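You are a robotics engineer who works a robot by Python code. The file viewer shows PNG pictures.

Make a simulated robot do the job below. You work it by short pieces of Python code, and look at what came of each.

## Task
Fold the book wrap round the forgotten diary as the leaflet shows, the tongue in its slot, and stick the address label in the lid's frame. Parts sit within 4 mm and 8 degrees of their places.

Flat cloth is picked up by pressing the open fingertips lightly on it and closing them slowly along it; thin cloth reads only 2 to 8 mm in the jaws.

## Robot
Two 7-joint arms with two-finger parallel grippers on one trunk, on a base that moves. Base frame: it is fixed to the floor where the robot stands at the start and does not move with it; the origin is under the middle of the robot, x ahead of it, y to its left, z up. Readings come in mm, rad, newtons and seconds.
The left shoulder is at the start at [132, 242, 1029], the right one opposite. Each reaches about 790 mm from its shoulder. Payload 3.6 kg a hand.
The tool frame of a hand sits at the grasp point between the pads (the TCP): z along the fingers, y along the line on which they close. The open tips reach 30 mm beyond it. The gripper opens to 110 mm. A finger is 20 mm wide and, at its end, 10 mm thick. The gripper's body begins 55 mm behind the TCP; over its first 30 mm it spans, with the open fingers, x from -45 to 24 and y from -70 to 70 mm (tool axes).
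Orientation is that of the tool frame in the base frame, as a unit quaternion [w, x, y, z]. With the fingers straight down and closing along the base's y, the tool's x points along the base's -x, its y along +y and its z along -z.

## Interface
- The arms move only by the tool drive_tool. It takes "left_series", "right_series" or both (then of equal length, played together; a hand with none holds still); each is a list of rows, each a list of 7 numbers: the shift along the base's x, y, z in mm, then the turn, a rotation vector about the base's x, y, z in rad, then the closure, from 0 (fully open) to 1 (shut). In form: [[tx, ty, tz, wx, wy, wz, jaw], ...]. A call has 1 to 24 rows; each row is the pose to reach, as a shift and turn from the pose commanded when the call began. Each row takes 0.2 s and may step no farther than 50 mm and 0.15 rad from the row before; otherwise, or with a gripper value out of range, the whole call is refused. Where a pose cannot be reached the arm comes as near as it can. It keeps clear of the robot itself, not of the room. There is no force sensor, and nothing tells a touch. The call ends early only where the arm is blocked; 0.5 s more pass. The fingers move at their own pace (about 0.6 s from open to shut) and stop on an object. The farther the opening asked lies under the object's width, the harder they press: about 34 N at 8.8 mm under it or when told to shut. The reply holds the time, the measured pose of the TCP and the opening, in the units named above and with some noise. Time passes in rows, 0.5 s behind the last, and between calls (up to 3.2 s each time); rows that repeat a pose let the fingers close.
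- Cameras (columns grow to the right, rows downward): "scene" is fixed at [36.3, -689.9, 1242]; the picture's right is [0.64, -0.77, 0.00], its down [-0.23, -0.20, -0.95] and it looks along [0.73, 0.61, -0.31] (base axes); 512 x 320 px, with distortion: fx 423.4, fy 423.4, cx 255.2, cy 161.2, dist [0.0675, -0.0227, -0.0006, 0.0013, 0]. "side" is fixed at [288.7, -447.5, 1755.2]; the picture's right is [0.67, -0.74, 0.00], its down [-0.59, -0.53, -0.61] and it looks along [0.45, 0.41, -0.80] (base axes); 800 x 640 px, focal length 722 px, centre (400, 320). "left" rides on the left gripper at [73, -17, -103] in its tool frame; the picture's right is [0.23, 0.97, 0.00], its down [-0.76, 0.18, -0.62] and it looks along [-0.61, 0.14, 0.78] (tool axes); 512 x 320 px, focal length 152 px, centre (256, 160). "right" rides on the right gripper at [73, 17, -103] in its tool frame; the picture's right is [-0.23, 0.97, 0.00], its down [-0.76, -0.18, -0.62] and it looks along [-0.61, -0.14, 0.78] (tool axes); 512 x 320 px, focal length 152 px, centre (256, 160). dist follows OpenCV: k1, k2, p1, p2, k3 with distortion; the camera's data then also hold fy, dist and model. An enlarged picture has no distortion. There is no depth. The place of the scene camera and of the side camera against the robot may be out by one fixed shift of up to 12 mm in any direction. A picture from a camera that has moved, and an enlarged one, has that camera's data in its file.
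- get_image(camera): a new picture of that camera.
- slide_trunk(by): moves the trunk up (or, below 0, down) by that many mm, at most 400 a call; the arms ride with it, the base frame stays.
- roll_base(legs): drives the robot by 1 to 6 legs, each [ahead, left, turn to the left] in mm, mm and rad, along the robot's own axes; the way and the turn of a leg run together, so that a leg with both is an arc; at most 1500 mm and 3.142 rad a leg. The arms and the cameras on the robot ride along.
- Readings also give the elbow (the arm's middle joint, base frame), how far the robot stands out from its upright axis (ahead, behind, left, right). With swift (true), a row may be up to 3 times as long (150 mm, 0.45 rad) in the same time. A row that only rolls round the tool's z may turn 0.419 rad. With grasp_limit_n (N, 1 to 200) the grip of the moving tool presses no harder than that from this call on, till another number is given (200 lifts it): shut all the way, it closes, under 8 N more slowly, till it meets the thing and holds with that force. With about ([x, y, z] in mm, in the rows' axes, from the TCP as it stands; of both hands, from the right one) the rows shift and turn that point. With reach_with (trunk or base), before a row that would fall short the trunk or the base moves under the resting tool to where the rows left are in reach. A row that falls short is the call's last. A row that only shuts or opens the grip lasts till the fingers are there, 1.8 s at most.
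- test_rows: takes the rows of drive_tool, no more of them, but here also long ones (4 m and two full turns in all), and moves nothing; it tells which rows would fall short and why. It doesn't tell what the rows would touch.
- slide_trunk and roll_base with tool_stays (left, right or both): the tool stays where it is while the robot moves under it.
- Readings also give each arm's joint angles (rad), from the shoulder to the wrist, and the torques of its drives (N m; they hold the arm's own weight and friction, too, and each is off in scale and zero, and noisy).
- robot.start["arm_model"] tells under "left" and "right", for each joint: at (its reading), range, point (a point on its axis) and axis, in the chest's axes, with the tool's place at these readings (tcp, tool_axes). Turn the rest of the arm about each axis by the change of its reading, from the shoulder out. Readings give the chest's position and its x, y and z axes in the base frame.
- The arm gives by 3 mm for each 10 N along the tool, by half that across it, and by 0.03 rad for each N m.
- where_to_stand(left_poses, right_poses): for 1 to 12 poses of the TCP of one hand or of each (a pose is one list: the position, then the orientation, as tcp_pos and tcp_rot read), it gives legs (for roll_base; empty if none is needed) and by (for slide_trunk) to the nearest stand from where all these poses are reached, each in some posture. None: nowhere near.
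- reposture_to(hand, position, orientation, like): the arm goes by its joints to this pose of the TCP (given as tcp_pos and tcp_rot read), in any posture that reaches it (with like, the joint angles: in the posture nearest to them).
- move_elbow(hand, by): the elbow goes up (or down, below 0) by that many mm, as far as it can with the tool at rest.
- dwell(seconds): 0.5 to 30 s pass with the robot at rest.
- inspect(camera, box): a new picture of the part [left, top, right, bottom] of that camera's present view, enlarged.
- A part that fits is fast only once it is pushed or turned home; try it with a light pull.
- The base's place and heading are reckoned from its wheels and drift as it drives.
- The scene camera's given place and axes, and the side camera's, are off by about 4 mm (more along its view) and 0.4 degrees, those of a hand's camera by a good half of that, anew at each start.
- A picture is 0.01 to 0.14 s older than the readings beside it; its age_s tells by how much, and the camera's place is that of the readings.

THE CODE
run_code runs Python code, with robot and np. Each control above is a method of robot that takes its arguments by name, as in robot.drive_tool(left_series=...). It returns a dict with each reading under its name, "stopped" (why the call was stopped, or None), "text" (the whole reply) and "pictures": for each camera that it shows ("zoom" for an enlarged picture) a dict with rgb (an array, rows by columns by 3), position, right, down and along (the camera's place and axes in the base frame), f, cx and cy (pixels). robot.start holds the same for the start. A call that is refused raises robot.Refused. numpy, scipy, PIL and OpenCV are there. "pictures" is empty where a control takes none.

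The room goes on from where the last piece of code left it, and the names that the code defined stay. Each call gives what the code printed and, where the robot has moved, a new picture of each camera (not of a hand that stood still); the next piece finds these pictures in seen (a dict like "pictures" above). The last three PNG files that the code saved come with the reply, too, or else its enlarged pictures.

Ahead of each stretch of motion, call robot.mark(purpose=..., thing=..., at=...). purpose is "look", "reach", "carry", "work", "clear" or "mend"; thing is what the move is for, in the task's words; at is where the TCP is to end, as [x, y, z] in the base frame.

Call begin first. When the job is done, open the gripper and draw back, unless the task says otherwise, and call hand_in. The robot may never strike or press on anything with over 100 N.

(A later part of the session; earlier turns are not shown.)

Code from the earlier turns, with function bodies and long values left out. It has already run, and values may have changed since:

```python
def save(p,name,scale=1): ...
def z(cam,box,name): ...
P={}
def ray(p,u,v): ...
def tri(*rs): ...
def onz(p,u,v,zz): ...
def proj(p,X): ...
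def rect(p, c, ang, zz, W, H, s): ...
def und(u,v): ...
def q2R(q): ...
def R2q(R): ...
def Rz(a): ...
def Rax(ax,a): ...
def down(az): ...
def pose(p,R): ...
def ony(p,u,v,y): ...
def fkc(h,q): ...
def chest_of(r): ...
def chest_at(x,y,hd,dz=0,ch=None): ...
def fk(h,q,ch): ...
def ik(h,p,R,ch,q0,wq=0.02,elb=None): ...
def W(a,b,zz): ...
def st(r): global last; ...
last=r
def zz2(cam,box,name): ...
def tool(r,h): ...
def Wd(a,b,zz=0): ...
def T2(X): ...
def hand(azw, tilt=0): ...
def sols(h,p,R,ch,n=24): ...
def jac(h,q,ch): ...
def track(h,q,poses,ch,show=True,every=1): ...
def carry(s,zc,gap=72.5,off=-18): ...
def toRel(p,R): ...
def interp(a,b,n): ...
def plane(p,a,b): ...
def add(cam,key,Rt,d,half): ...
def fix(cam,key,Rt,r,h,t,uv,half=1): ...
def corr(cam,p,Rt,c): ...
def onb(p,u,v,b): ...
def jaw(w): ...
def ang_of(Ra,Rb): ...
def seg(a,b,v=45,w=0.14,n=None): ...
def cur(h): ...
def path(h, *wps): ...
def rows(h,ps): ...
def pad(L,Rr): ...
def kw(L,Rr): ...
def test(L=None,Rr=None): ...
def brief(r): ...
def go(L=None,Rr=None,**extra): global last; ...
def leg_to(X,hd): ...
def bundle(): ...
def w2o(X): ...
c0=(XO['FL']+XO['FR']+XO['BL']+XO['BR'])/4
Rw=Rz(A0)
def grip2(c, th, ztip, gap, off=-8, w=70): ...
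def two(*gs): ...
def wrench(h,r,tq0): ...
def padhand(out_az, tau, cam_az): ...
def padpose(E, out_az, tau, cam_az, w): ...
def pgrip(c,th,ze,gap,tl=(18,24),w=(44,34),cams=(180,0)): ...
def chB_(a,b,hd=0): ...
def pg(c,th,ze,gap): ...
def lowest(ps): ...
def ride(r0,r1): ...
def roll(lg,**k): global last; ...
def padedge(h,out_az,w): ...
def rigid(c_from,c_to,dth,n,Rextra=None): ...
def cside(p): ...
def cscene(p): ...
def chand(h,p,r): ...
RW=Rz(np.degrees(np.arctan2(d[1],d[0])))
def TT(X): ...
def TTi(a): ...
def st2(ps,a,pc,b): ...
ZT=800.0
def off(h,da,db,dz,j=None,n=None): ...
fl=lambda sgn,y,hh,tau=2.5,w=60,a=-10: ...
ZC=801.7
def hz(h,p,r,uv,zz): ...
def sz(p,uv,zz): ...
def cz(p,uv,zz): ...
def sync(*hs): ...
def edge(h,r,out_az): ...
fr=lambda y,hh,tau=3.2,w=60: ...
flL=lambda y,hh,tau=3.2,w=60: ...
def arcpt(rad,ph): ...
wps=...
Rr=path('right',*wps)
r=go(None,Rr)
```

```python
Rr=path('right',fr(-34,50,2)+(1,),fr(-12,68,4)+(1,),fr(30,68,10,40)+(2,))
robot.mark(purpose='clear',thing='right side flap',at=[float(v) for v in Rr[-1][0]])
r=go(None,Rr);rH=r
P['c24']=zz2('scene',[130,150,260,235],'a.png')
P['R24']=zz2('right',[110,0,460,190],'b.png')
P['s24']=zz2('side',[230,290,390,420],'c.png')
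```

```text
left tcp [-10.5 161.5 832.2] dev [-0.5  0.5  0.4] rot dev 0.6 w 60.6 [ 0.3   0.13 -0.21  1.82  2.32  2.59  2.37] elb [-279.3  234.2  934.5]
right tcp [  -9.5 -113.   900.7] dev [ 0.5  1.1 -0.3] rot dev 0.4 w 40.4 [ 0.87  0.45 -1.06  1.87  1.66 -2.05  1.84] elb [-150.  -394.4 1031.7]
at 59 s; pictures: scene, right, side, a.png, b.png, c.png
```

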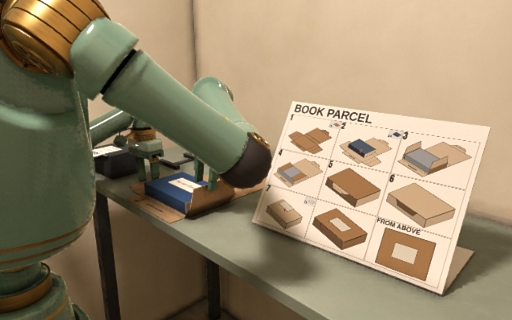

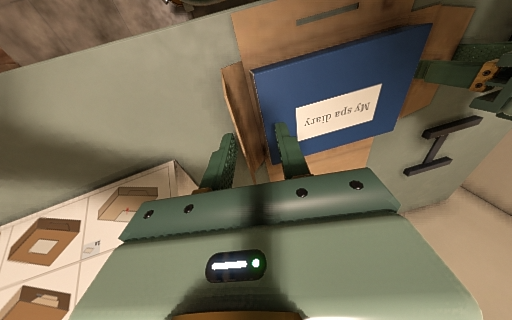

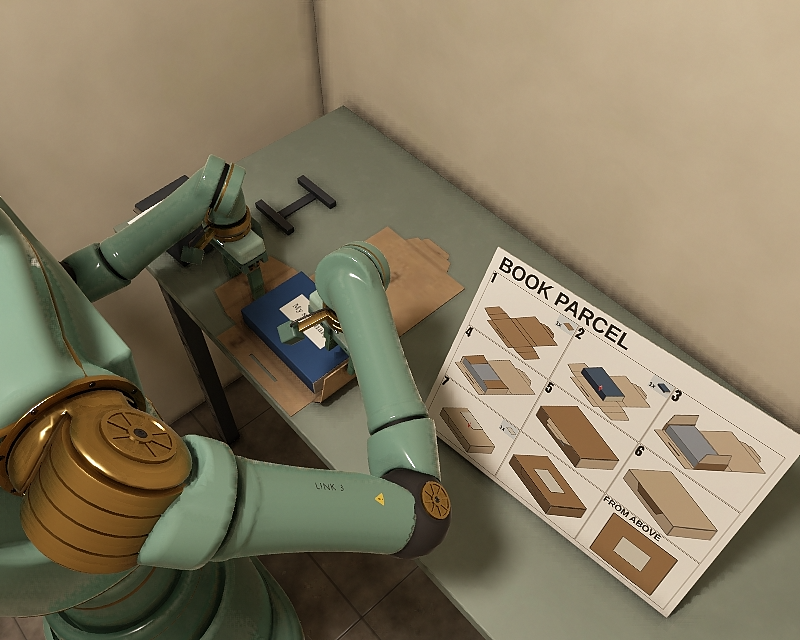

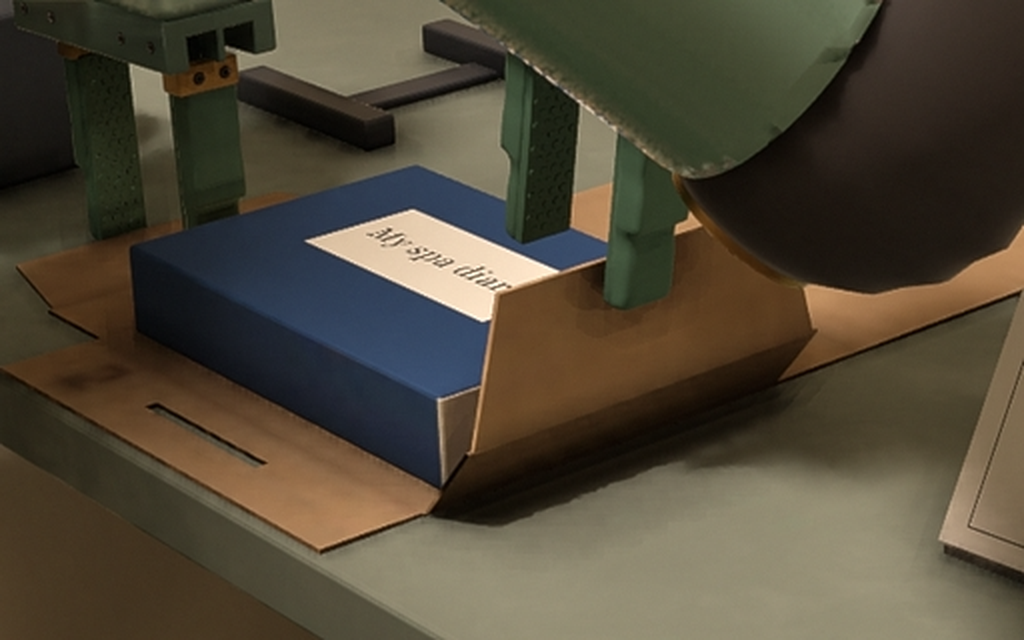

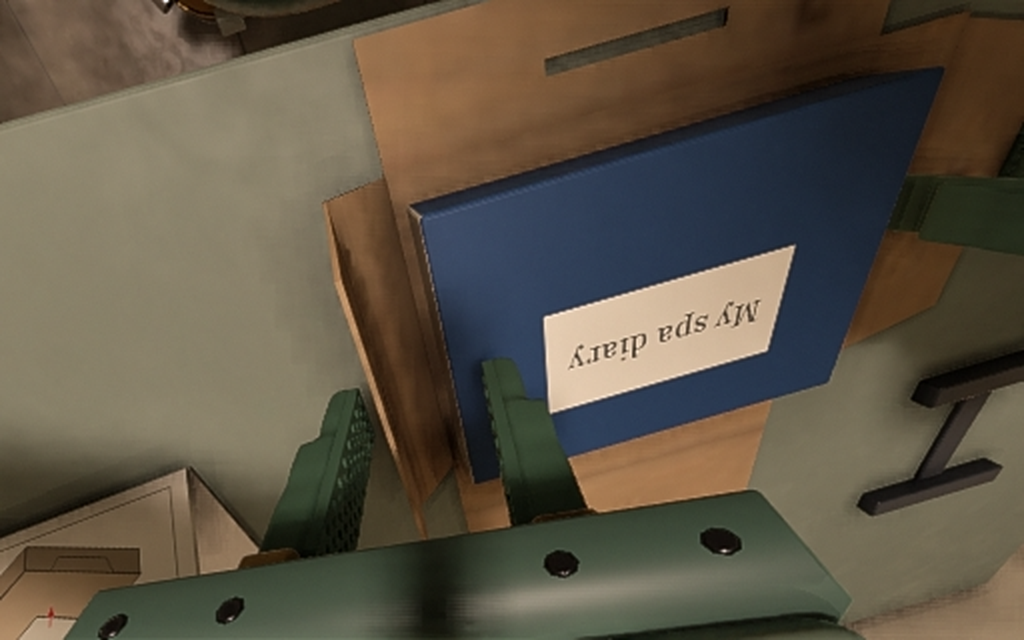

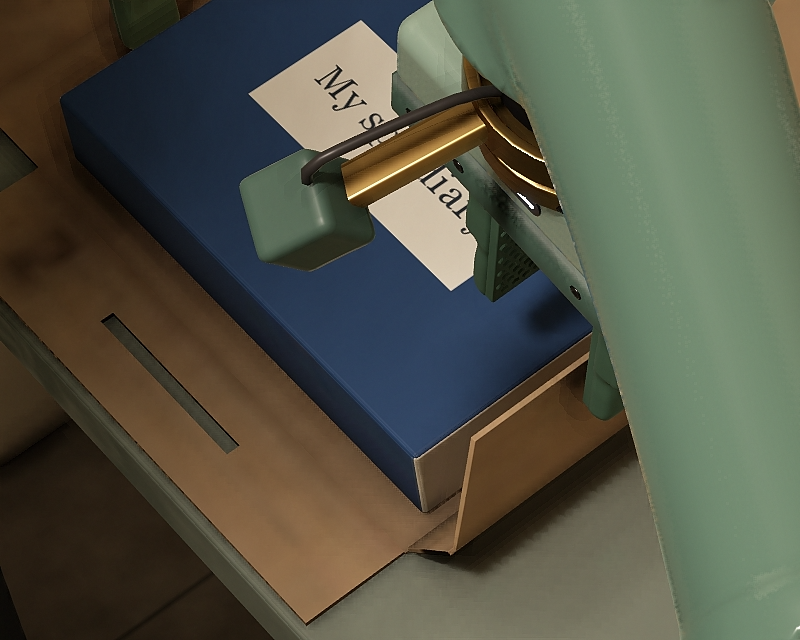

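```python
pp={}
for n,a,b in[('flapF',(474,438),(498,294)),('wallTop',(453,554),(470,456)),('wallBot',(409,551),(430,514)),('dFRt',(417,459),(438,399)),('dFRb',(425,513),(442,487))]:
    pp[n],e=st2(P['s24'],a,P['c24'],b);print(n,pp[n],e)
v=pp['wallTop']-pp['wallBot'];print('wall',np.degrees(np.arctan2(v[2],-v[1])));v=pp['flapF']-pp['wallTop'];print('flap',np.degrees(np.arctan2(v[2],-v[1])))
print(edge('right',last,-90))
```

```text
flapF [ -55.4 -120.8  878.3] 0.2
wallTop [ -69.1 -121.3  828.9] 0.0
wallBot [-69.5 -97.2 801.2] 0.6
dFRt [-58.6 -90.9 835.1] 0.3
dFRb [-59.3 -91.4 805.1] 0.3
wall 49.01597883400512
flap 90.65947218813501
[  -9.4 -127.5  867.6]
at 59 s; pictures: none, as the robot has not moved
```

```python
def innerpose(E,out_az,tau,cam_az,w):
    R,s=padhand(out_az,tau,cam_az)
    return (W(*E)-R@np.array([0,-s*w/2,30.]),R,jaw(w))
flL=lambda y,hh,tau=3.2,w=60,a=25: fl(1,103.6+y,hh,tau,w,a)
robot.mark(purpose='reach',thing='left side flap',at=[float(v) for v in flL(85,0)[0]])
L=path('left',flL(88,3,a=0)+(1,),flL(88,2.5)+(1,),flL(86.6,0.4)+(1,),flL(84.8,0.1)+(1,))
Rr=path('right',innerpose([-10,-82,868],-90,10,180,58)+(1,),innerpose([-10,-81,843],-90,10,180,58)+(1,),innerpose([-10,-81,832],-90,10,180,58)+(2,))
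r=go(L,Rr);print(edge('left',r,90))
robot.mark(purpose='work',thing='left side flap',at=[float(v) for v in flL(81.5,13,22)[0]])
r=go(path('left',flL(84,2.5,6)+(1,),flL(83.3,5.5,11)+(1,),flL(82.5,9,16)+(1,),flL(81.5,13,22)+(1,)),None);print(edge('left',r,90))
P['L25']=zz2('left',[160,50,360,175],'a.png')
P['s25']=zz2('side',[200,240,320,340],'b.png')
```

```text
left tcp [ 25.9 161.6 831.7] dev [ 0.9  1.5 -0. ] rot dev 0.5 w 60.9 [ 0.4   0.07 -0.17  1.67  2.32  2.52  2.35] elb [-247.8  220.5  941.7]
right tcp [ -10.9 -113.9  859.8] dev [-0.9  0.9  3.3] rot dev 0.9 w 58.6 [ 0.79  0.44 -1.05  1.79  1.53 -1.94  1.7 ] elb [-167.8 -390.4 1013.2]
[ 25.6 190.5 800.2]
left tcp [ 25.3 168.5 853.6] dev [ 0.3 -0.   1.5] rot dev 0.4 w 59.8 [0.39 0.07 0.05 1.69 2.58 2.58 2.22] elb [-249.6  226.3  940.9]
right tcp [ -10.9 -114.   859.7] dev [-0.9  0.8  3.2] rot dev 0.9 w 58.3 [ 0.79  0.44 -1.05  1.79  1.53 -1.94  1.7 ] elb [-167.8 -390.4 1013.2]
[ 25.1 185.  814.6]
at 61 s; pictures: scene, right, left, side, a.png, b.png
```

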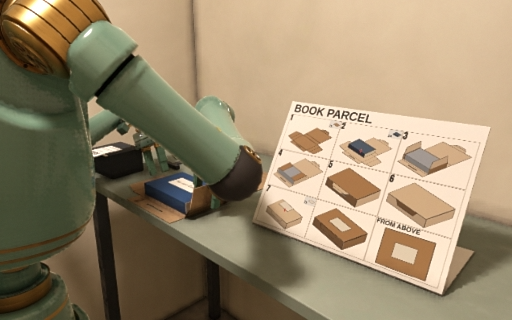

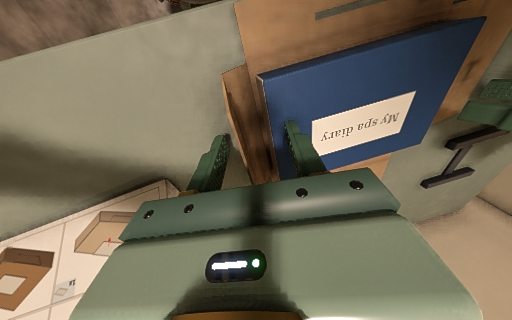

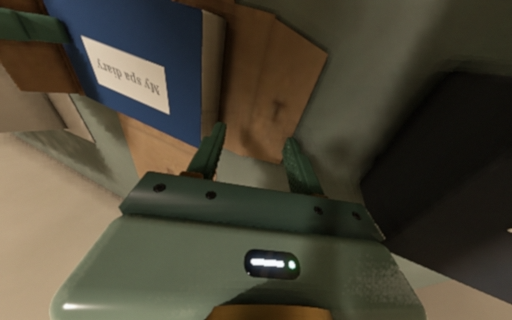

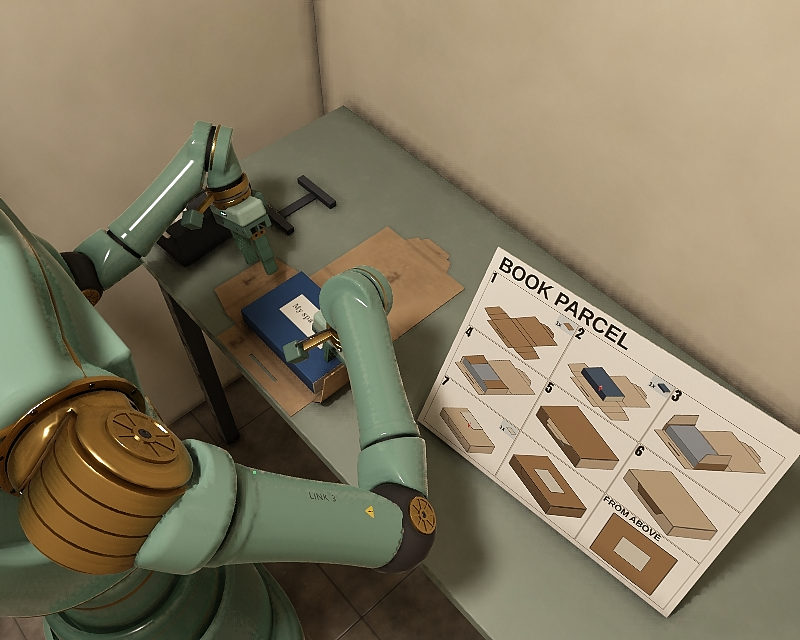

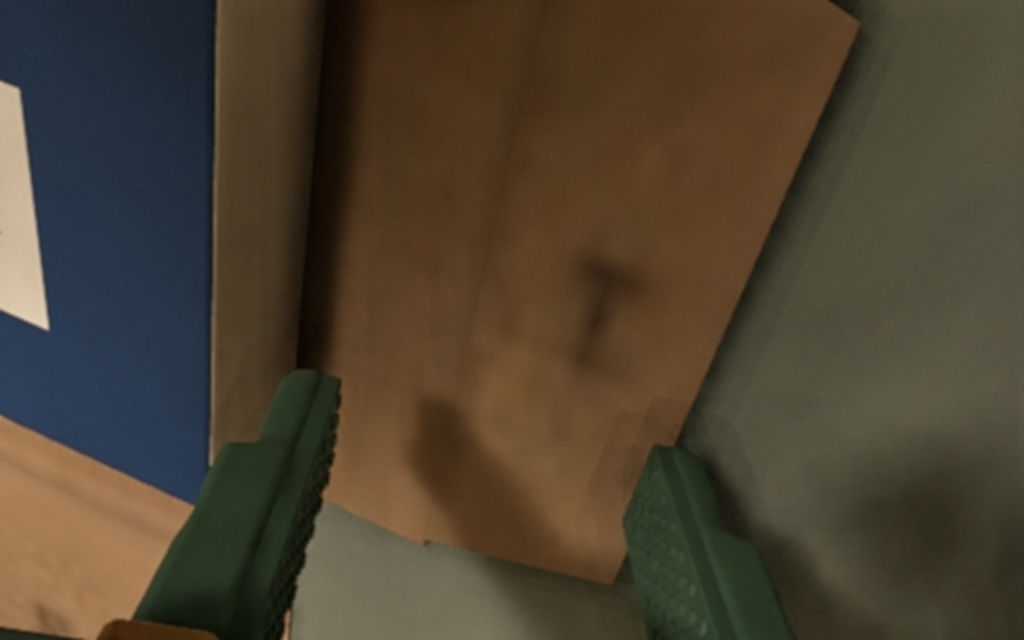

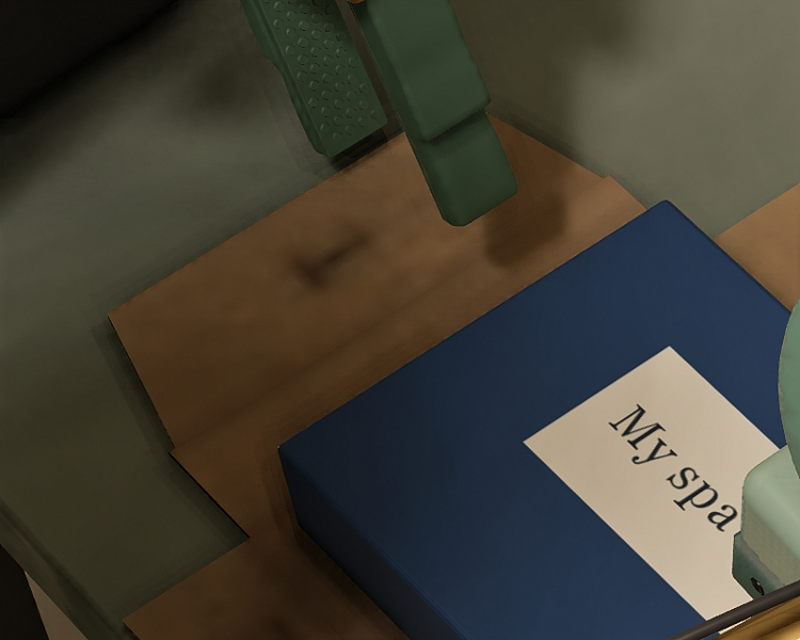

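```python
def sh(ps,a,h,ph,r,b):
    # side camera (true frame) with a hand camera (odometry frame), both in the table frame
    o,d=ray(cside(ps),*a);o2,d2=ray(chand(h,ph,r),b[0]/2,b[1]/2)
    x,e=tri((TT(o),RW.T@d),(T2(o2),Rw.T@d2));return x,round(e[0],1)
print(sh(P['s25'],(108,317),'left',P['L25'],last,(860,22)),sz(P['s25'],(108,317),ZC),sz(P['s25'],(172,455),ZC),sz(P['s25'],(248,539),ZC))
for zz in(801.7,804,806): print(hz('left',P['L25'],last,(860,22),zz),hz('left',P['L25'],last,(613,584),zz),hz('left',P['L25'],last,(427,543),zz))
P['c25']=zz2('scene',[115,165,185,209],'a.png')
```

```text
(array([-56.1, 189.4, 801.6]), np.float64(0.2)) [-56.3 189.4 801.7] [-69.9 138.8 801.7] [-70.9 102.8 801.7]
[-56.  189.3 801.7] [ 60.1 189.7 801.7] [ 72.4 141.2 801.7]
[-55.9 189.3 804. ] [ 58.4 189.8 804. ] [ 70.5 141.9 804. ]
[-55.9 189.4 806. ] [ 57.  189.8 806. ] [ 68.9 142.5 806. ]
at 61 s; pictures: a.png
```

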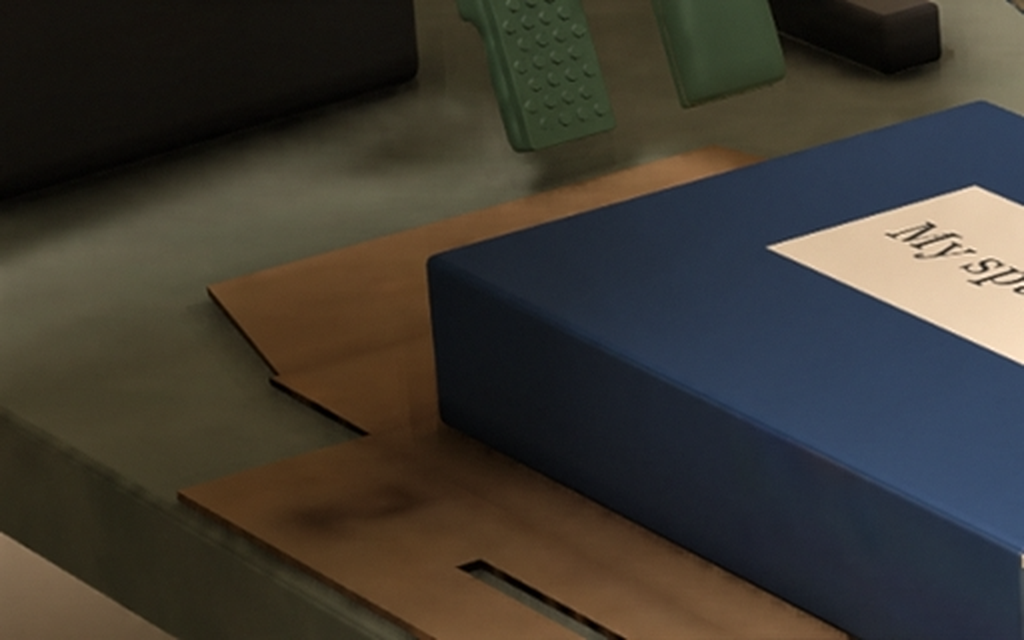

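```python
robot.mark(purpose='mend',thing='left side flap',at=[float(v) for v in flL(79,11,14)[0]])
L=path('left',flL(90,7,10)+(1,),flL(89,1.5,2.4)+(1,),flL(87.5,-0.8,2.4)+(1,),flL(83.6,-0.8,2.4)+(2,))
Rr=path('right',innerpose([-10,-83,840],-90,10,180,58)+(2,))
r=go(L,Rr);print(edge('left',r,90))
P['L26']=zz2('left',[230,100,330,162],'a.png')
r=go(path('left',flL(82.6,2.5,2.4)+(1,),flL(81.6,5.5,3)+(1,),flL(80.6,8,8)+(1,),flL(79.3,11,14)+(1,)),None);print(edge('left',r,90))
P['L27']=zz2('left',[160,50,360,175],'b.png')
P['c27']=zz2('scene',[115,165,185,209],'c.png')
```

```text
Traceback (most recent call last):
  File "code59", line 5, in <module>
    r=go(L,Rr);print(edge('left',r,90))
  File "code23", line 40, in go
    r=robot.drive_tool(**kw(l,rr),**extra);last=r
Refused: row 1 steps farther than a row can; nothing moved
at 61 s; pictures: scene, side
```

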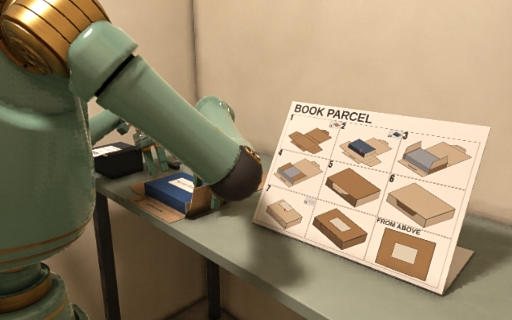

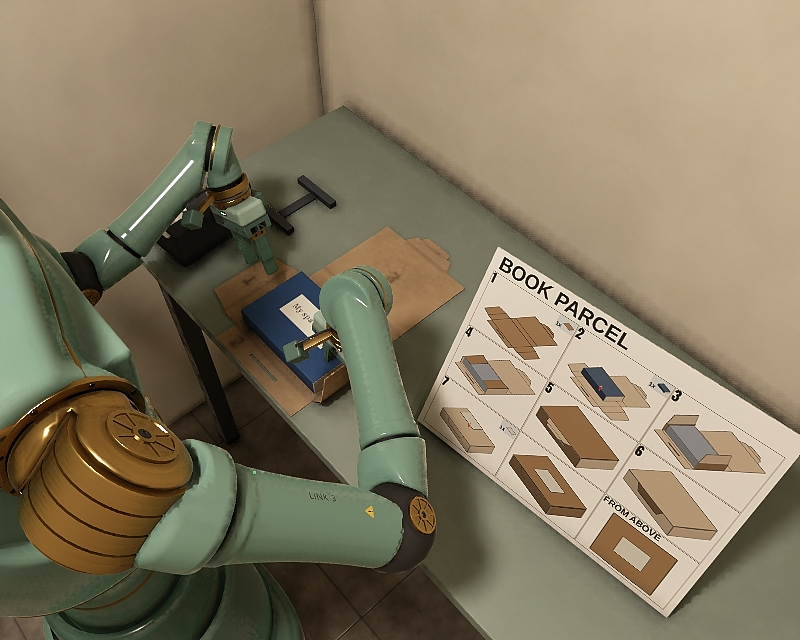

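```python
def path(h,*wps):
    a=cur(h);out=[]
    for w in wps:
        b=(np.array(w[0],float) if w[0] is not None else a[0],w[1] if w[1] is not None else a[1],w[2] if len(w)>2 and w[2] is not None else a[2])
        n=max(len(seg(a,b)),w[3] if len(w)>3 else 1)
        out+=seg(a,b,n=n);a=b
    return out
L=path('left',flL(90,7,10)+(1,),flL(89,1.5,2.4)+(1,),flL(87.5,-0.8,2.4)+(1,),flL(83.6,-0.8,2.4)+(2,))
Rr=path('right',innerpose([-10,-83,840],-90,10,180,58)+(2,))
r=go(L,Rr);print(edge('left',r,90))
P['L26']=zz2('left',[230,100,330,162],'a.png')
r=go(path('left',flL(82.6,2.5,2.4)+(1,),flL(81.6,5.5,3)+(1,),flL(80.6,8,8)+(1,),flL(79.3,11,14)+(1,)),None);print(edge('left',r,90))
P['L27']=zz2('left',[160,50,360,175],'b.png')
P['c27']=zz2('scene',[115,165,185,209],'c.png')
```

```text
left tcp [ 25.2 159.4 831.5] dev [0.2 0.9 1.1] rot dev 0.5 w 60.5 [ 0.4   0.07 -0.18  1.67  2.31  2.52  2.37] elb [-246.1  218.1  945.3]
right tcp [ -11.9 -117.1  863.9] dev [-1.9 -0.4 -0.6] rot dev 0.4 w 58.3 [ 0.8   0.45 -1.06  1.81  1.55 -1.96  1.73] elb [-164.4 -395.3 1017.6]
[ 25.2 188.5 800.4]
left tcp [ 26.8 161.2 848. ] dev [1.8 0.2 0.6] rot dev 0.2 w 60.5 [ 0.4   0.08 -0.06  1.7   2.49  2.55  2.3 ] elb [-249.9  227.5  942.8]
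right tcp [ -11.6 -117.2  863.7] dev [-1.6 -0.4 -0.8] rot dev 0.4 w 58.3 [ 0.8   0.45 -1.06  1.81  1.55 -1.96  1.73] elb [-164.4 -395.3 1017.6]
[ 26.9 183.2 811.5]
at 64 s; pictures: scene, right, left, side, a.png, b.png, c.png
```

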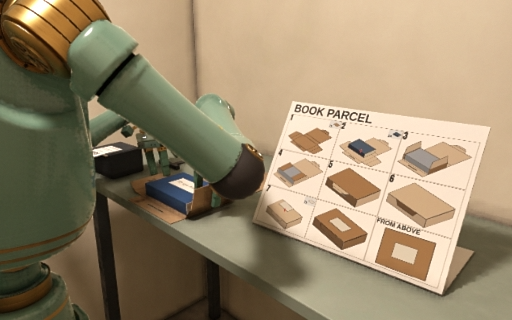

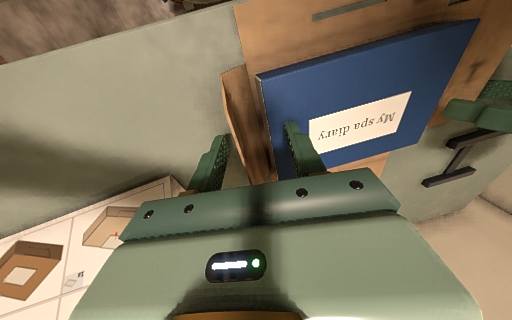

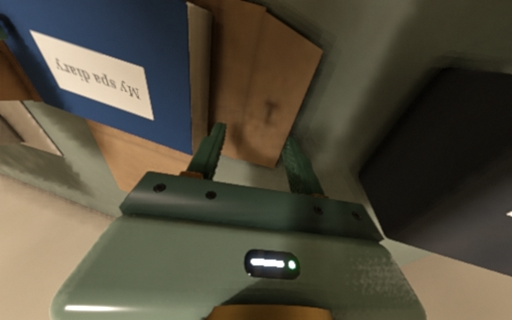

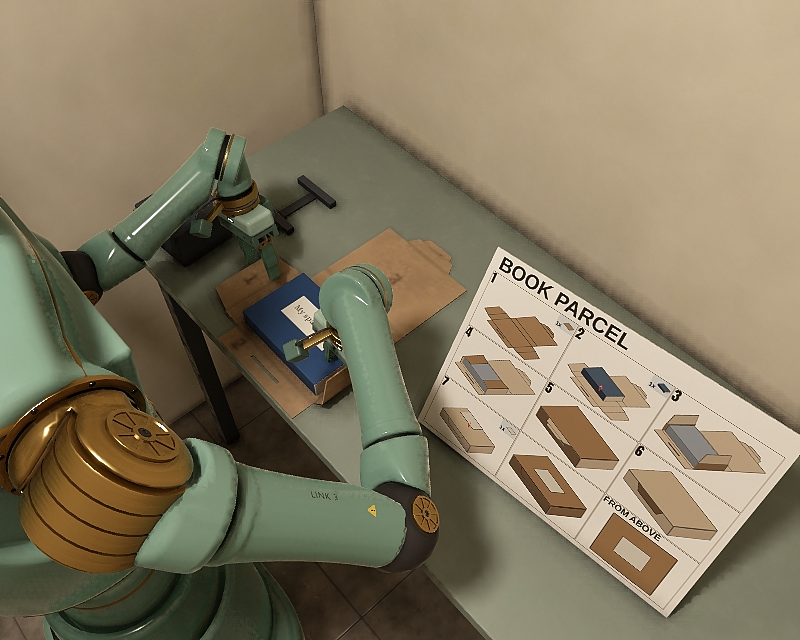

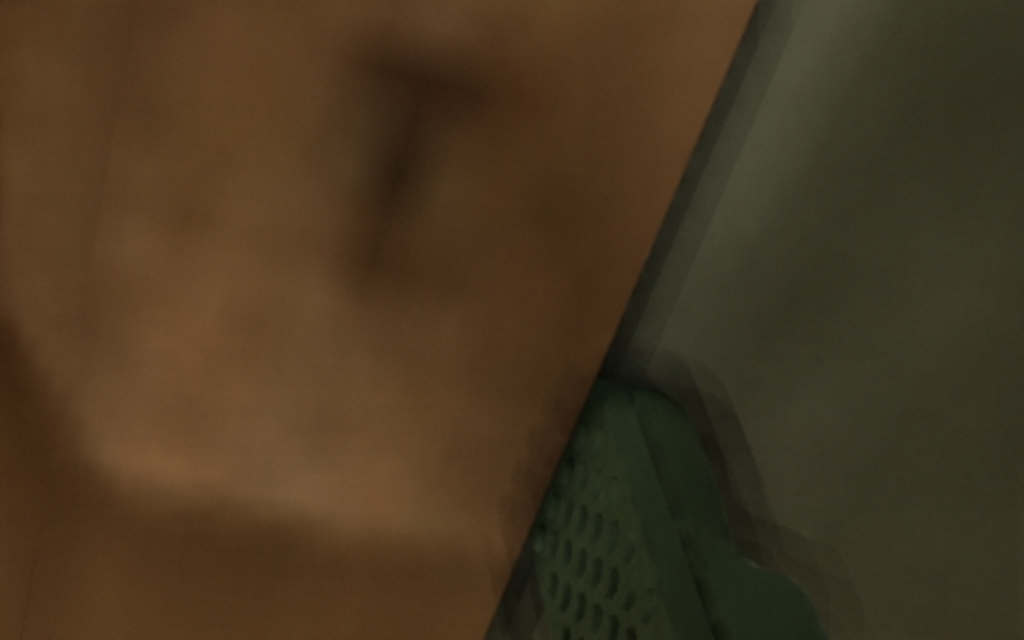

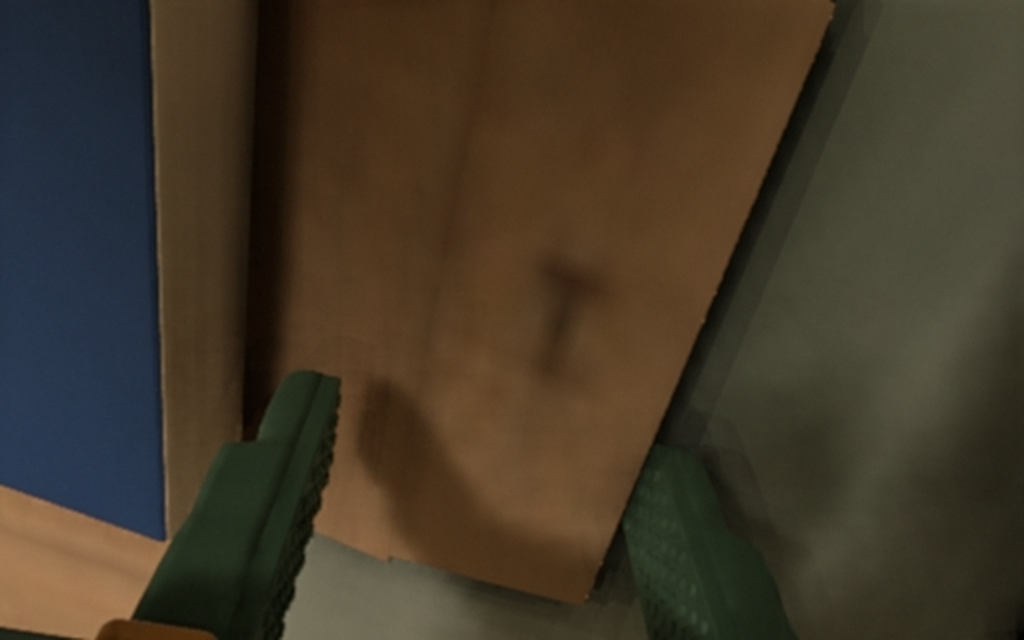

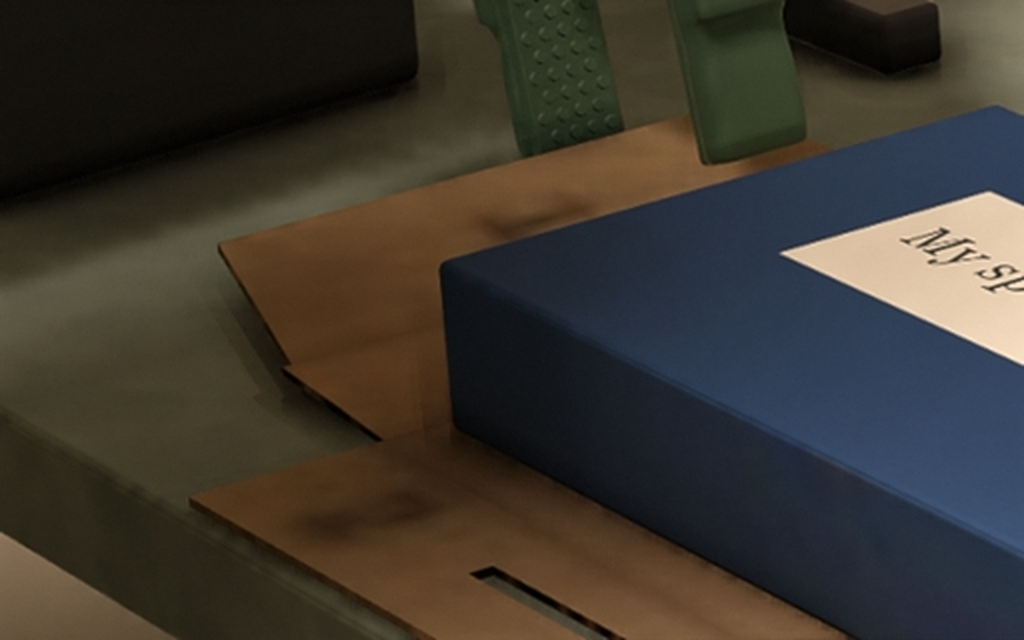

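```python
flL=lambda y,hh,tau=3.2,w=60,a=26: fl(1,98.7+y,hh,tau,w,a)
wps=[flL(83.2,14,20)+(1,)]
for ph,rad,tau in[(14,83.5,24),(22,82.7,25),(30,82,25),(39,81.5,24),(49,81,22),(60,80,19),(72,77,15),(84,73,12),(96,71,10)]:
    wps.append(flL(*arcpt(rad,ph),tau)+(1,))
L=path('left',*wps);Rr=path('right',innerpose([-10,-83,832.5],-90,10,180,58)+(2,))
robot.mark(purpose='work',thing='left side flap',at=[float(v) for v in L[-1][0]])
print(robot.test_rows(**kw(L,Rr))['text'])
r=go(L,Rr);print(edge('left',r,90))
P['c28']=zz2('scene',[115,140,245,225],'a.png')
```

```text
every row is in reach
left tcp [ 27.3  68.3 906.1] dev [1.3 1.4 0.7] rot dev 0.2 w 60.1 [ 0.56  0.07 -0.4   1.76  2.34  2.81  2.47] elb [-205.8  215.4  963.2]
right tcp [ -12.2 -116.2  859.3] dev [-2.2  0.5  2.3] rot dev 0.7 w 58.1 [ 0.79  0.45 -1.05  1.8   1.53 -1.94  1.71] elb [-166.4 -392.5 1011.1]
[ 27.2  92.7 871.3]
at 67 s; pictures: scene, right, left, side, a.png
```

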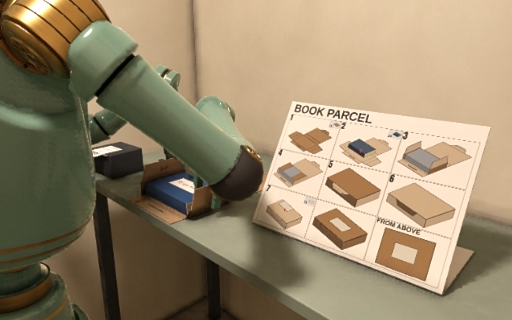

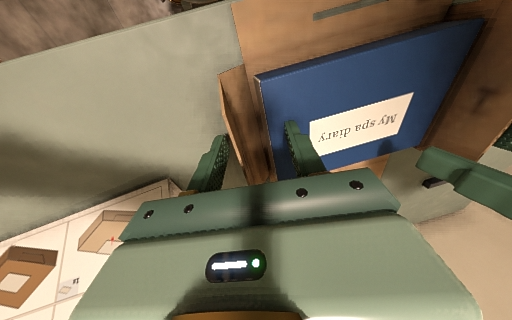

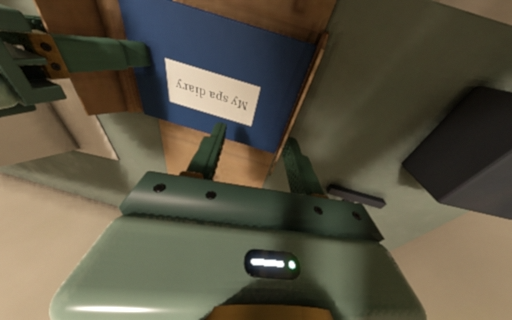

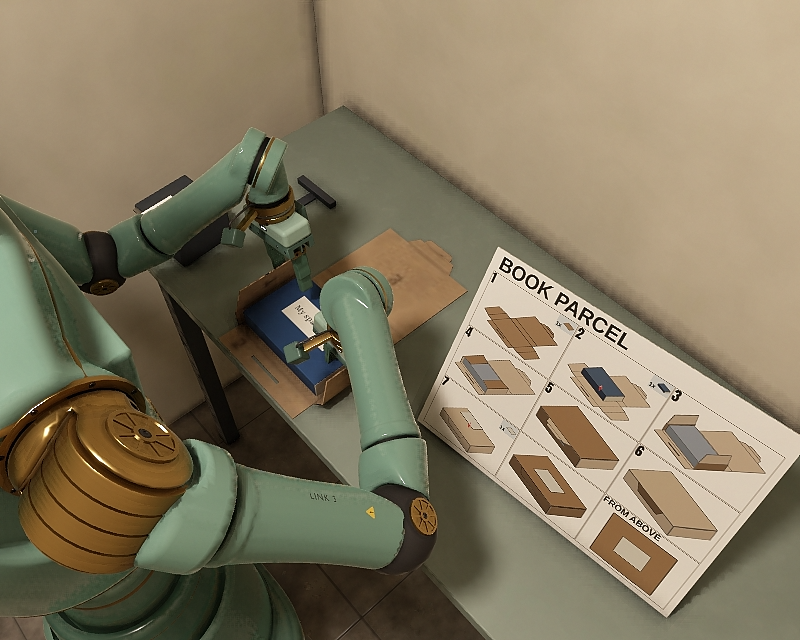

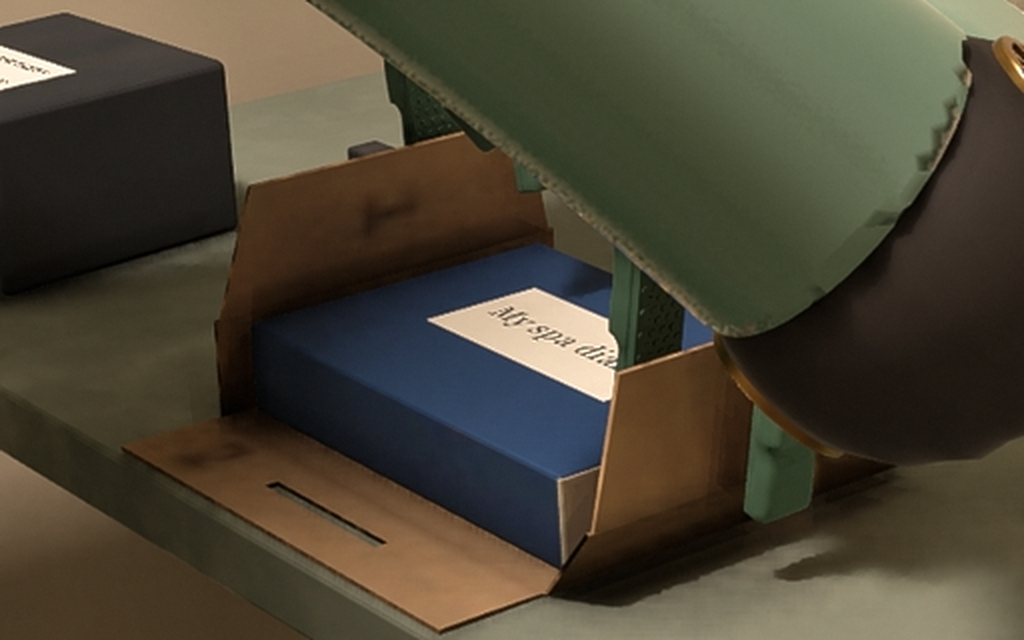

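```python
wps=[flL(y,hh,tau,w)+(1,) for y,hh,tau,w in[(-15,69,10,60),(-23,65.5,10,60),(-30,60.5,10,60),(-35,54,11,55),(-38,47.5,12,48),(-39,42,14,40),(-39,38,15,34)]]
L=path('left',*wps);robot.mark(purpose='work',thing='left side flap',at=[float(v) for v in L[-1][0]])
r=go(L,None);print(edge('left',r,90));rI=r
P['c29']=zz2('scene',[115,140,245,225],'a.png')
P['s29']=zz2('side',[205,260,365,420],'b.png')
P['R29']=zz2('right',[200,0,512,190],'c.png')
```

```text
left tcp [ 26.1  52.7 875.2] dev [0.1 1.7 3.8] rot dev 0.3 w 34.2 [ 0.45 -0.08 -0.25  1.7   2.38  2.58  2.47] elb [-232.8  171.4  951.5]
right tcp [ -12.3 -116.4  859.3] dev [-2.3  0.4  2.3] rot dev 0.7 w 58.5 [ 0.79  0.44 -1.05  1.8   1.53 -1.94  1.71] elb [-166.4 -392.5 1011.1]
[ 26.3  61.4 841.8]
at 68 s; pictures: scene, left, side, a.png, b.png, c.png
```

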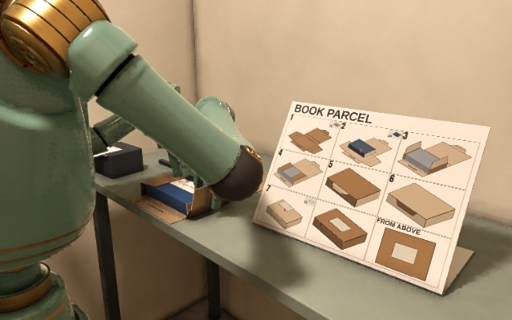

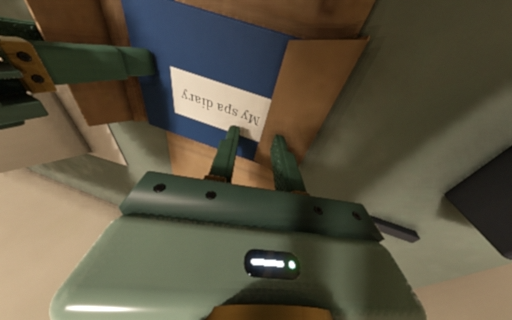

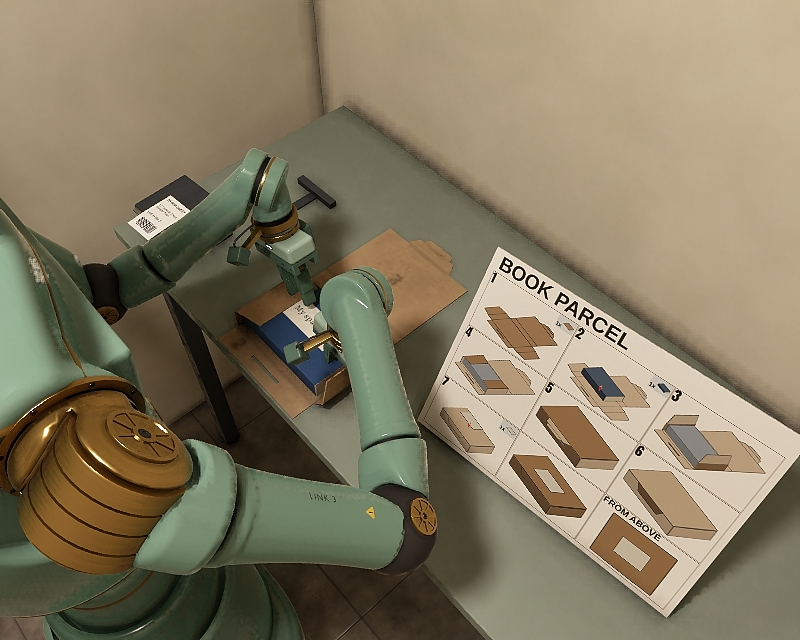

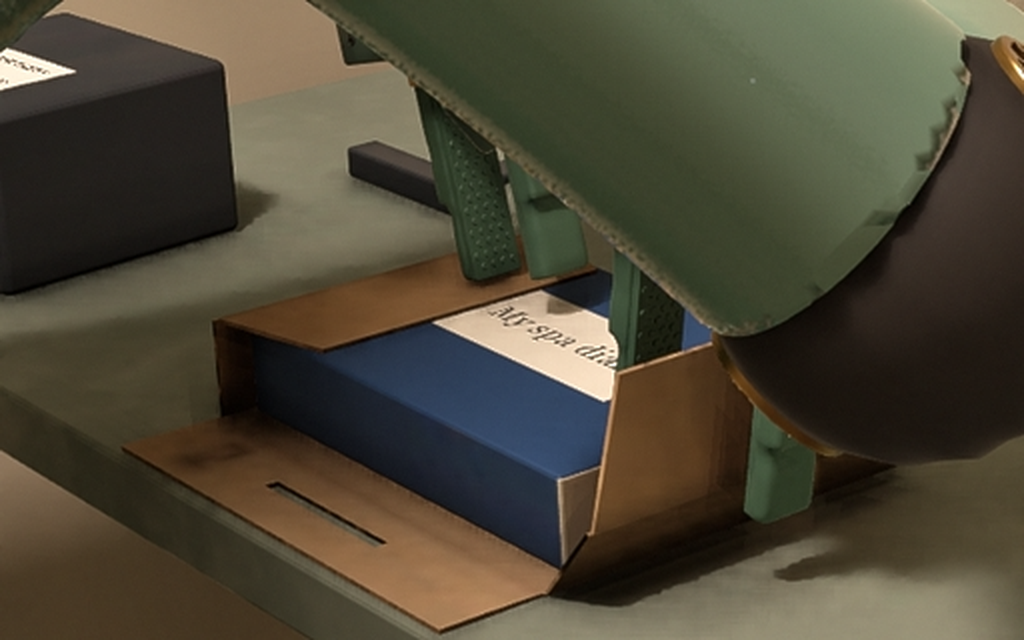

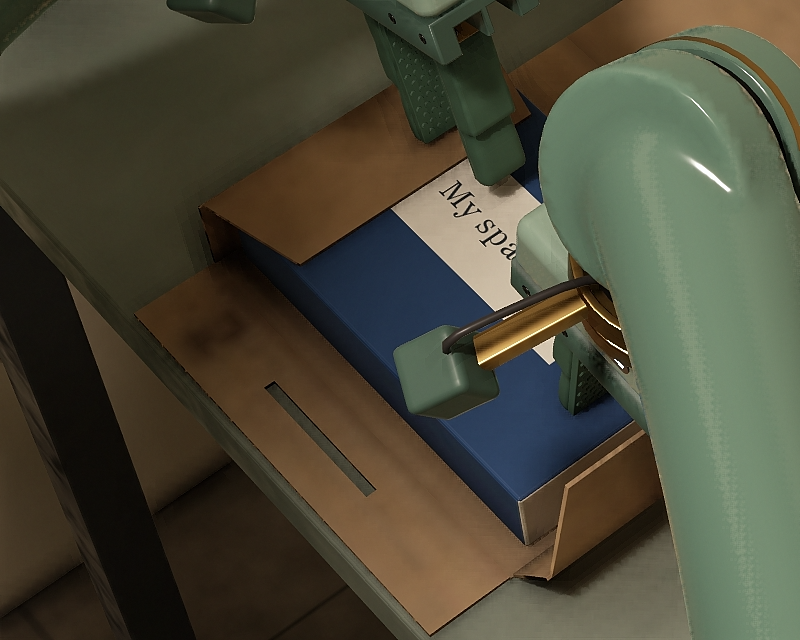

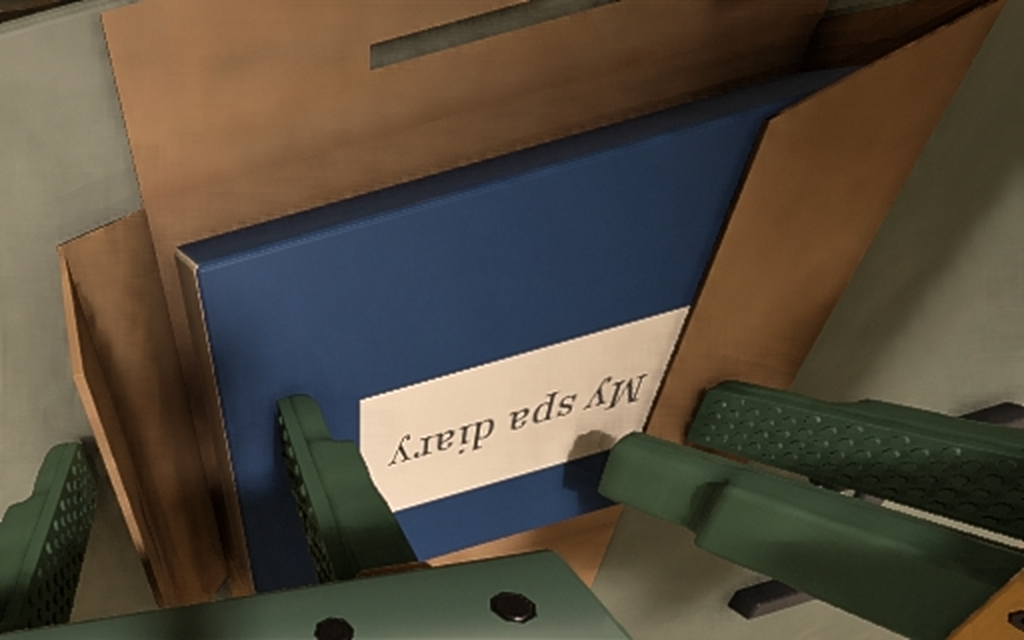

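```python
for n,a,b in[('LflapF',(300,264),(326,351)),('LwallTop',(200,206),(215,321)),('FL',(214,262),(221,415)),('fL',(135,316),(122,448)),('fR',(430,635),(440,630)),('FR',(515,576),(549,594)),('RwallTop',(549,579),(589,535)),('RflapF',(567,484),(618,373)),('dFRt',(521,501),(560,479)),('slotLo_L',(274,382),(277,481)),('slotHi_L',(265,388),(266,485))]:
    print(n,*st2(P['s29'],a,P['c29'],b))
for n,uv in[('fR',(102,14)),('FR',(146,209)),('slotR',(371,70)),('slotR2',(370,45))]: print(n,hz('right',P['R29'],rI,uv,ZC))
P['R30']=zz2('right',[140,0,400,100],'c.png')
```

```text
LflapF [-54.9  48.5 836.5] 0.6
LwallTop [-68.3  98.7 837.5] 0.1
FL [-69.8  97.7 802.3] 0.0
fL [-108.9   96.9  801.6] 0.1
fR [-109.5 -101.2  802.3] 0.2
FR [ -69.9 -101.9  801.1] 0.2
RwallTop [ -70.  -126.   829.4] 0.0
RflapF [ -55.7 -125.2  878.4] 0.1
dFRt [-58.5 -95.5 834.9] 0.1
slotLo_L [-86.3  32.  802.6] 0.0
slotHi_L [-90.6  32.1 802.4] 0.1
fR [-110.7 -101.1  801.7]
FR [ -71.6 -101.2  801.7]
slotR [-87.5 -36.1 801.7]
slotR2 [-92.4 -36.4 801.7]
at 68 s; pictures: c.png
```

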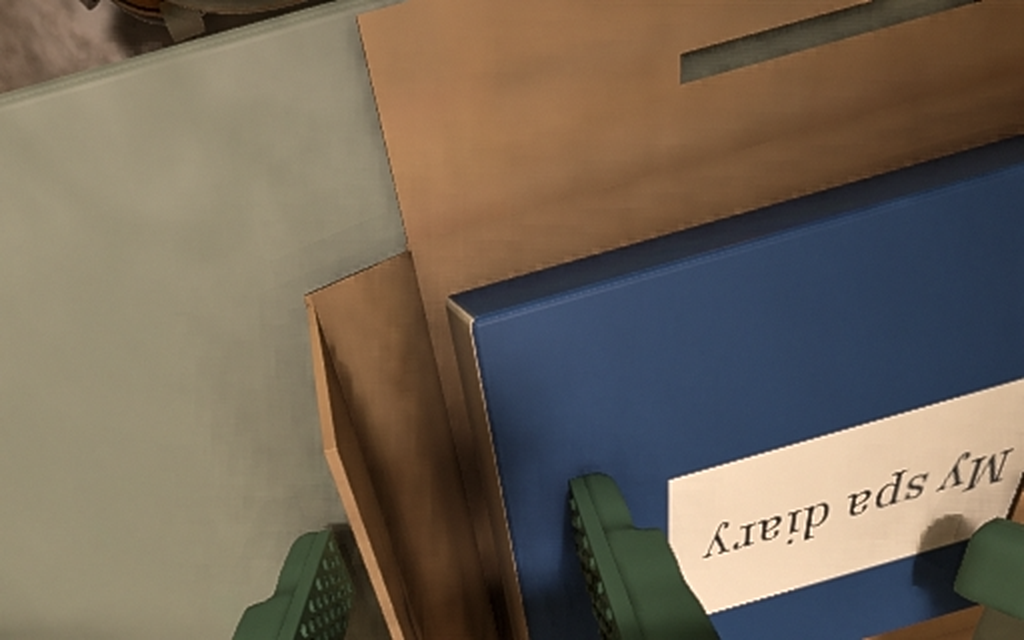

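```python
def boxpts(lo,hi,st=6):
    g=[np.linspace(lo[i],hi[i],max(2,int(abs(hi[i]-lo[i])/st)+1)) for i in range(3)]
    X=np.stack(np.meshgrid(*g,indexing='ij'),-1);m=np.zeros(X.shape[:3],bool);m[[0,-1]]=1;m[:,[0,-1]]=1;m[:,:,[0,-1]]=1
    return X[m]
def handpts(h,w):
    d={}
    for s,n in((1,'f+'),(-1,'f-')):
        d[n]=np.concatenate([boxpts([-10,s*w/2,8],[10,s*(w/2+10),30],3),boxpts([-10,s*w/2,-55],[10,s*(w/2+14),8],5)])
    d['body']=np.concatenate([boxpts([-24,-62,-110],[24,62,-55],9),boxpts([-45,-20,-120],[-24,20,-60],9),boxpts([-14,-(w/2+18),-66],[14,w/2+18,-47],9),boxpts([-42,-42,-240],[42,42,-110],14)])
    cy=17 if h=='right' else -17
    d['cam']=boxpts([60,cy-22,-140],[104,cy+22,-95],9)
    return d
def quad_d(X,o,u,v):
    lu,lv=np.linalg.norm(u),np.linalg.norm(v);u=u/lu;v=v/lv;Y=X-o
    return np.linalg.norm(Y-np.outer(np.clip(Y@u,0,lu),u)-np.outer(np.clip(Y@v,0,lv),v),axis=1).min()
def box_d(X,lo,hi): return np.linalg.norm(np.maximum(np.maximum(np.array(lo)-X,X-np.array(hi)),0),axis=1).min()
BC=np.array([1.0,-2.0])  # wrap's centre
def side_panels(sg,th,ph):
    o=np.array([BC[0]-71,BC[1]+sg*100,801.]);u=36.5*np.array([0,sg*np.cos(np.radians(th)),np.sin(np.radians(th))]);v=49.5*np.array([0,sg*np.cos(np.radians(ph)),np.sin(np.radians(ph))])
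    return [(o,np.array([142.,0,0]),u),(o+u+[7,0,0],np.array([128.,0,0]),v)]
def clear(h,ps,panels={},every=1,lim=25):
    for i,(p,R,j) in enumerate(ps):
        if i%every and i!=len(ps)-1: continue
        out=[]
        for n,X in handpts(h,110*(1-j)).items():
            Y=(X@R.T+p-[c0[0],c0[1],0])@Rw
            ds={'table':box_d(Y,[-115,-900,770],[430,430,800]),'diary':box_d(Y,[BC[0]-60,BC[1]-94,802],[BC[0]+62,BC[1]+94,835]),'disp':box_d(Y,[-78,268,800],[38,388,876]),'batten':box_d(Y,[108,195,800],[235,320,815]),
                'leaflet':quad_d(Y,np.array([20,-228,800.]),np.array([148,14,262.]),np.array([41,-418,0.]))}
            for k,qs in panels.items(): ds[k]=min(quad_d(Y,*q) for q in qs)
            out+=['%s/%s %.0f'%(n,k,v) for k,v in ds.items() if v<lim]
        print(i,T2(p),' '.join(out))
fw=lambda y,hh,tau=4.5,w=30,b=-25: padpose([-72.3-y,b,ZT+hh],180,tau,-90,w)
Rr=path('right',off('right',-25,2,22),off('right',-85,12,38,jaw(45)),fw(45,28,5),fw(42,6)+(2,))
clear('right',Rr,{'Rflap':side_panels(-1,49,90)},lim=16)
print(robot.test_rows(**kw(None,Rr))['text'])
```

```text
0 [ -35.  -114.8  879. ] f-/Rflap 12
1 [ -65.  -109.8  887. ] f-/Rflap 4
2 [ -95.  -104.8  895. ] 
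3 [-95.8 -98.1 892. ] 
4 [-96.7 -91.5 889. ] f-/Rflap 16
5 [-97.5 -84.8 886.1] 
6 [-98.3 -78.2 883.1] 
7 [-99.2 -71.5 880.1] 
8 [-100.   -64.9  877.1] 
9 [-100.8  -58.2  874.1] f-/diary 16
10 [-101.6  -51.6  871.1] f-/diary 15
11 [-102.5  -44.9  868.1] f-/diary 14
12 [-103.3  -38.3  865.2] f-/diary 15
13 [-104.1  -31.6  862.2] 
14 [-105.   -25.   859.2] 
15 [-103.3  -25.   848.1] 
16 [-101.7  -25.   837.1] f+/table 6 f-/table 8 f-/diary 13
every row is in reach
at 68 s; pictures: scene, side
```

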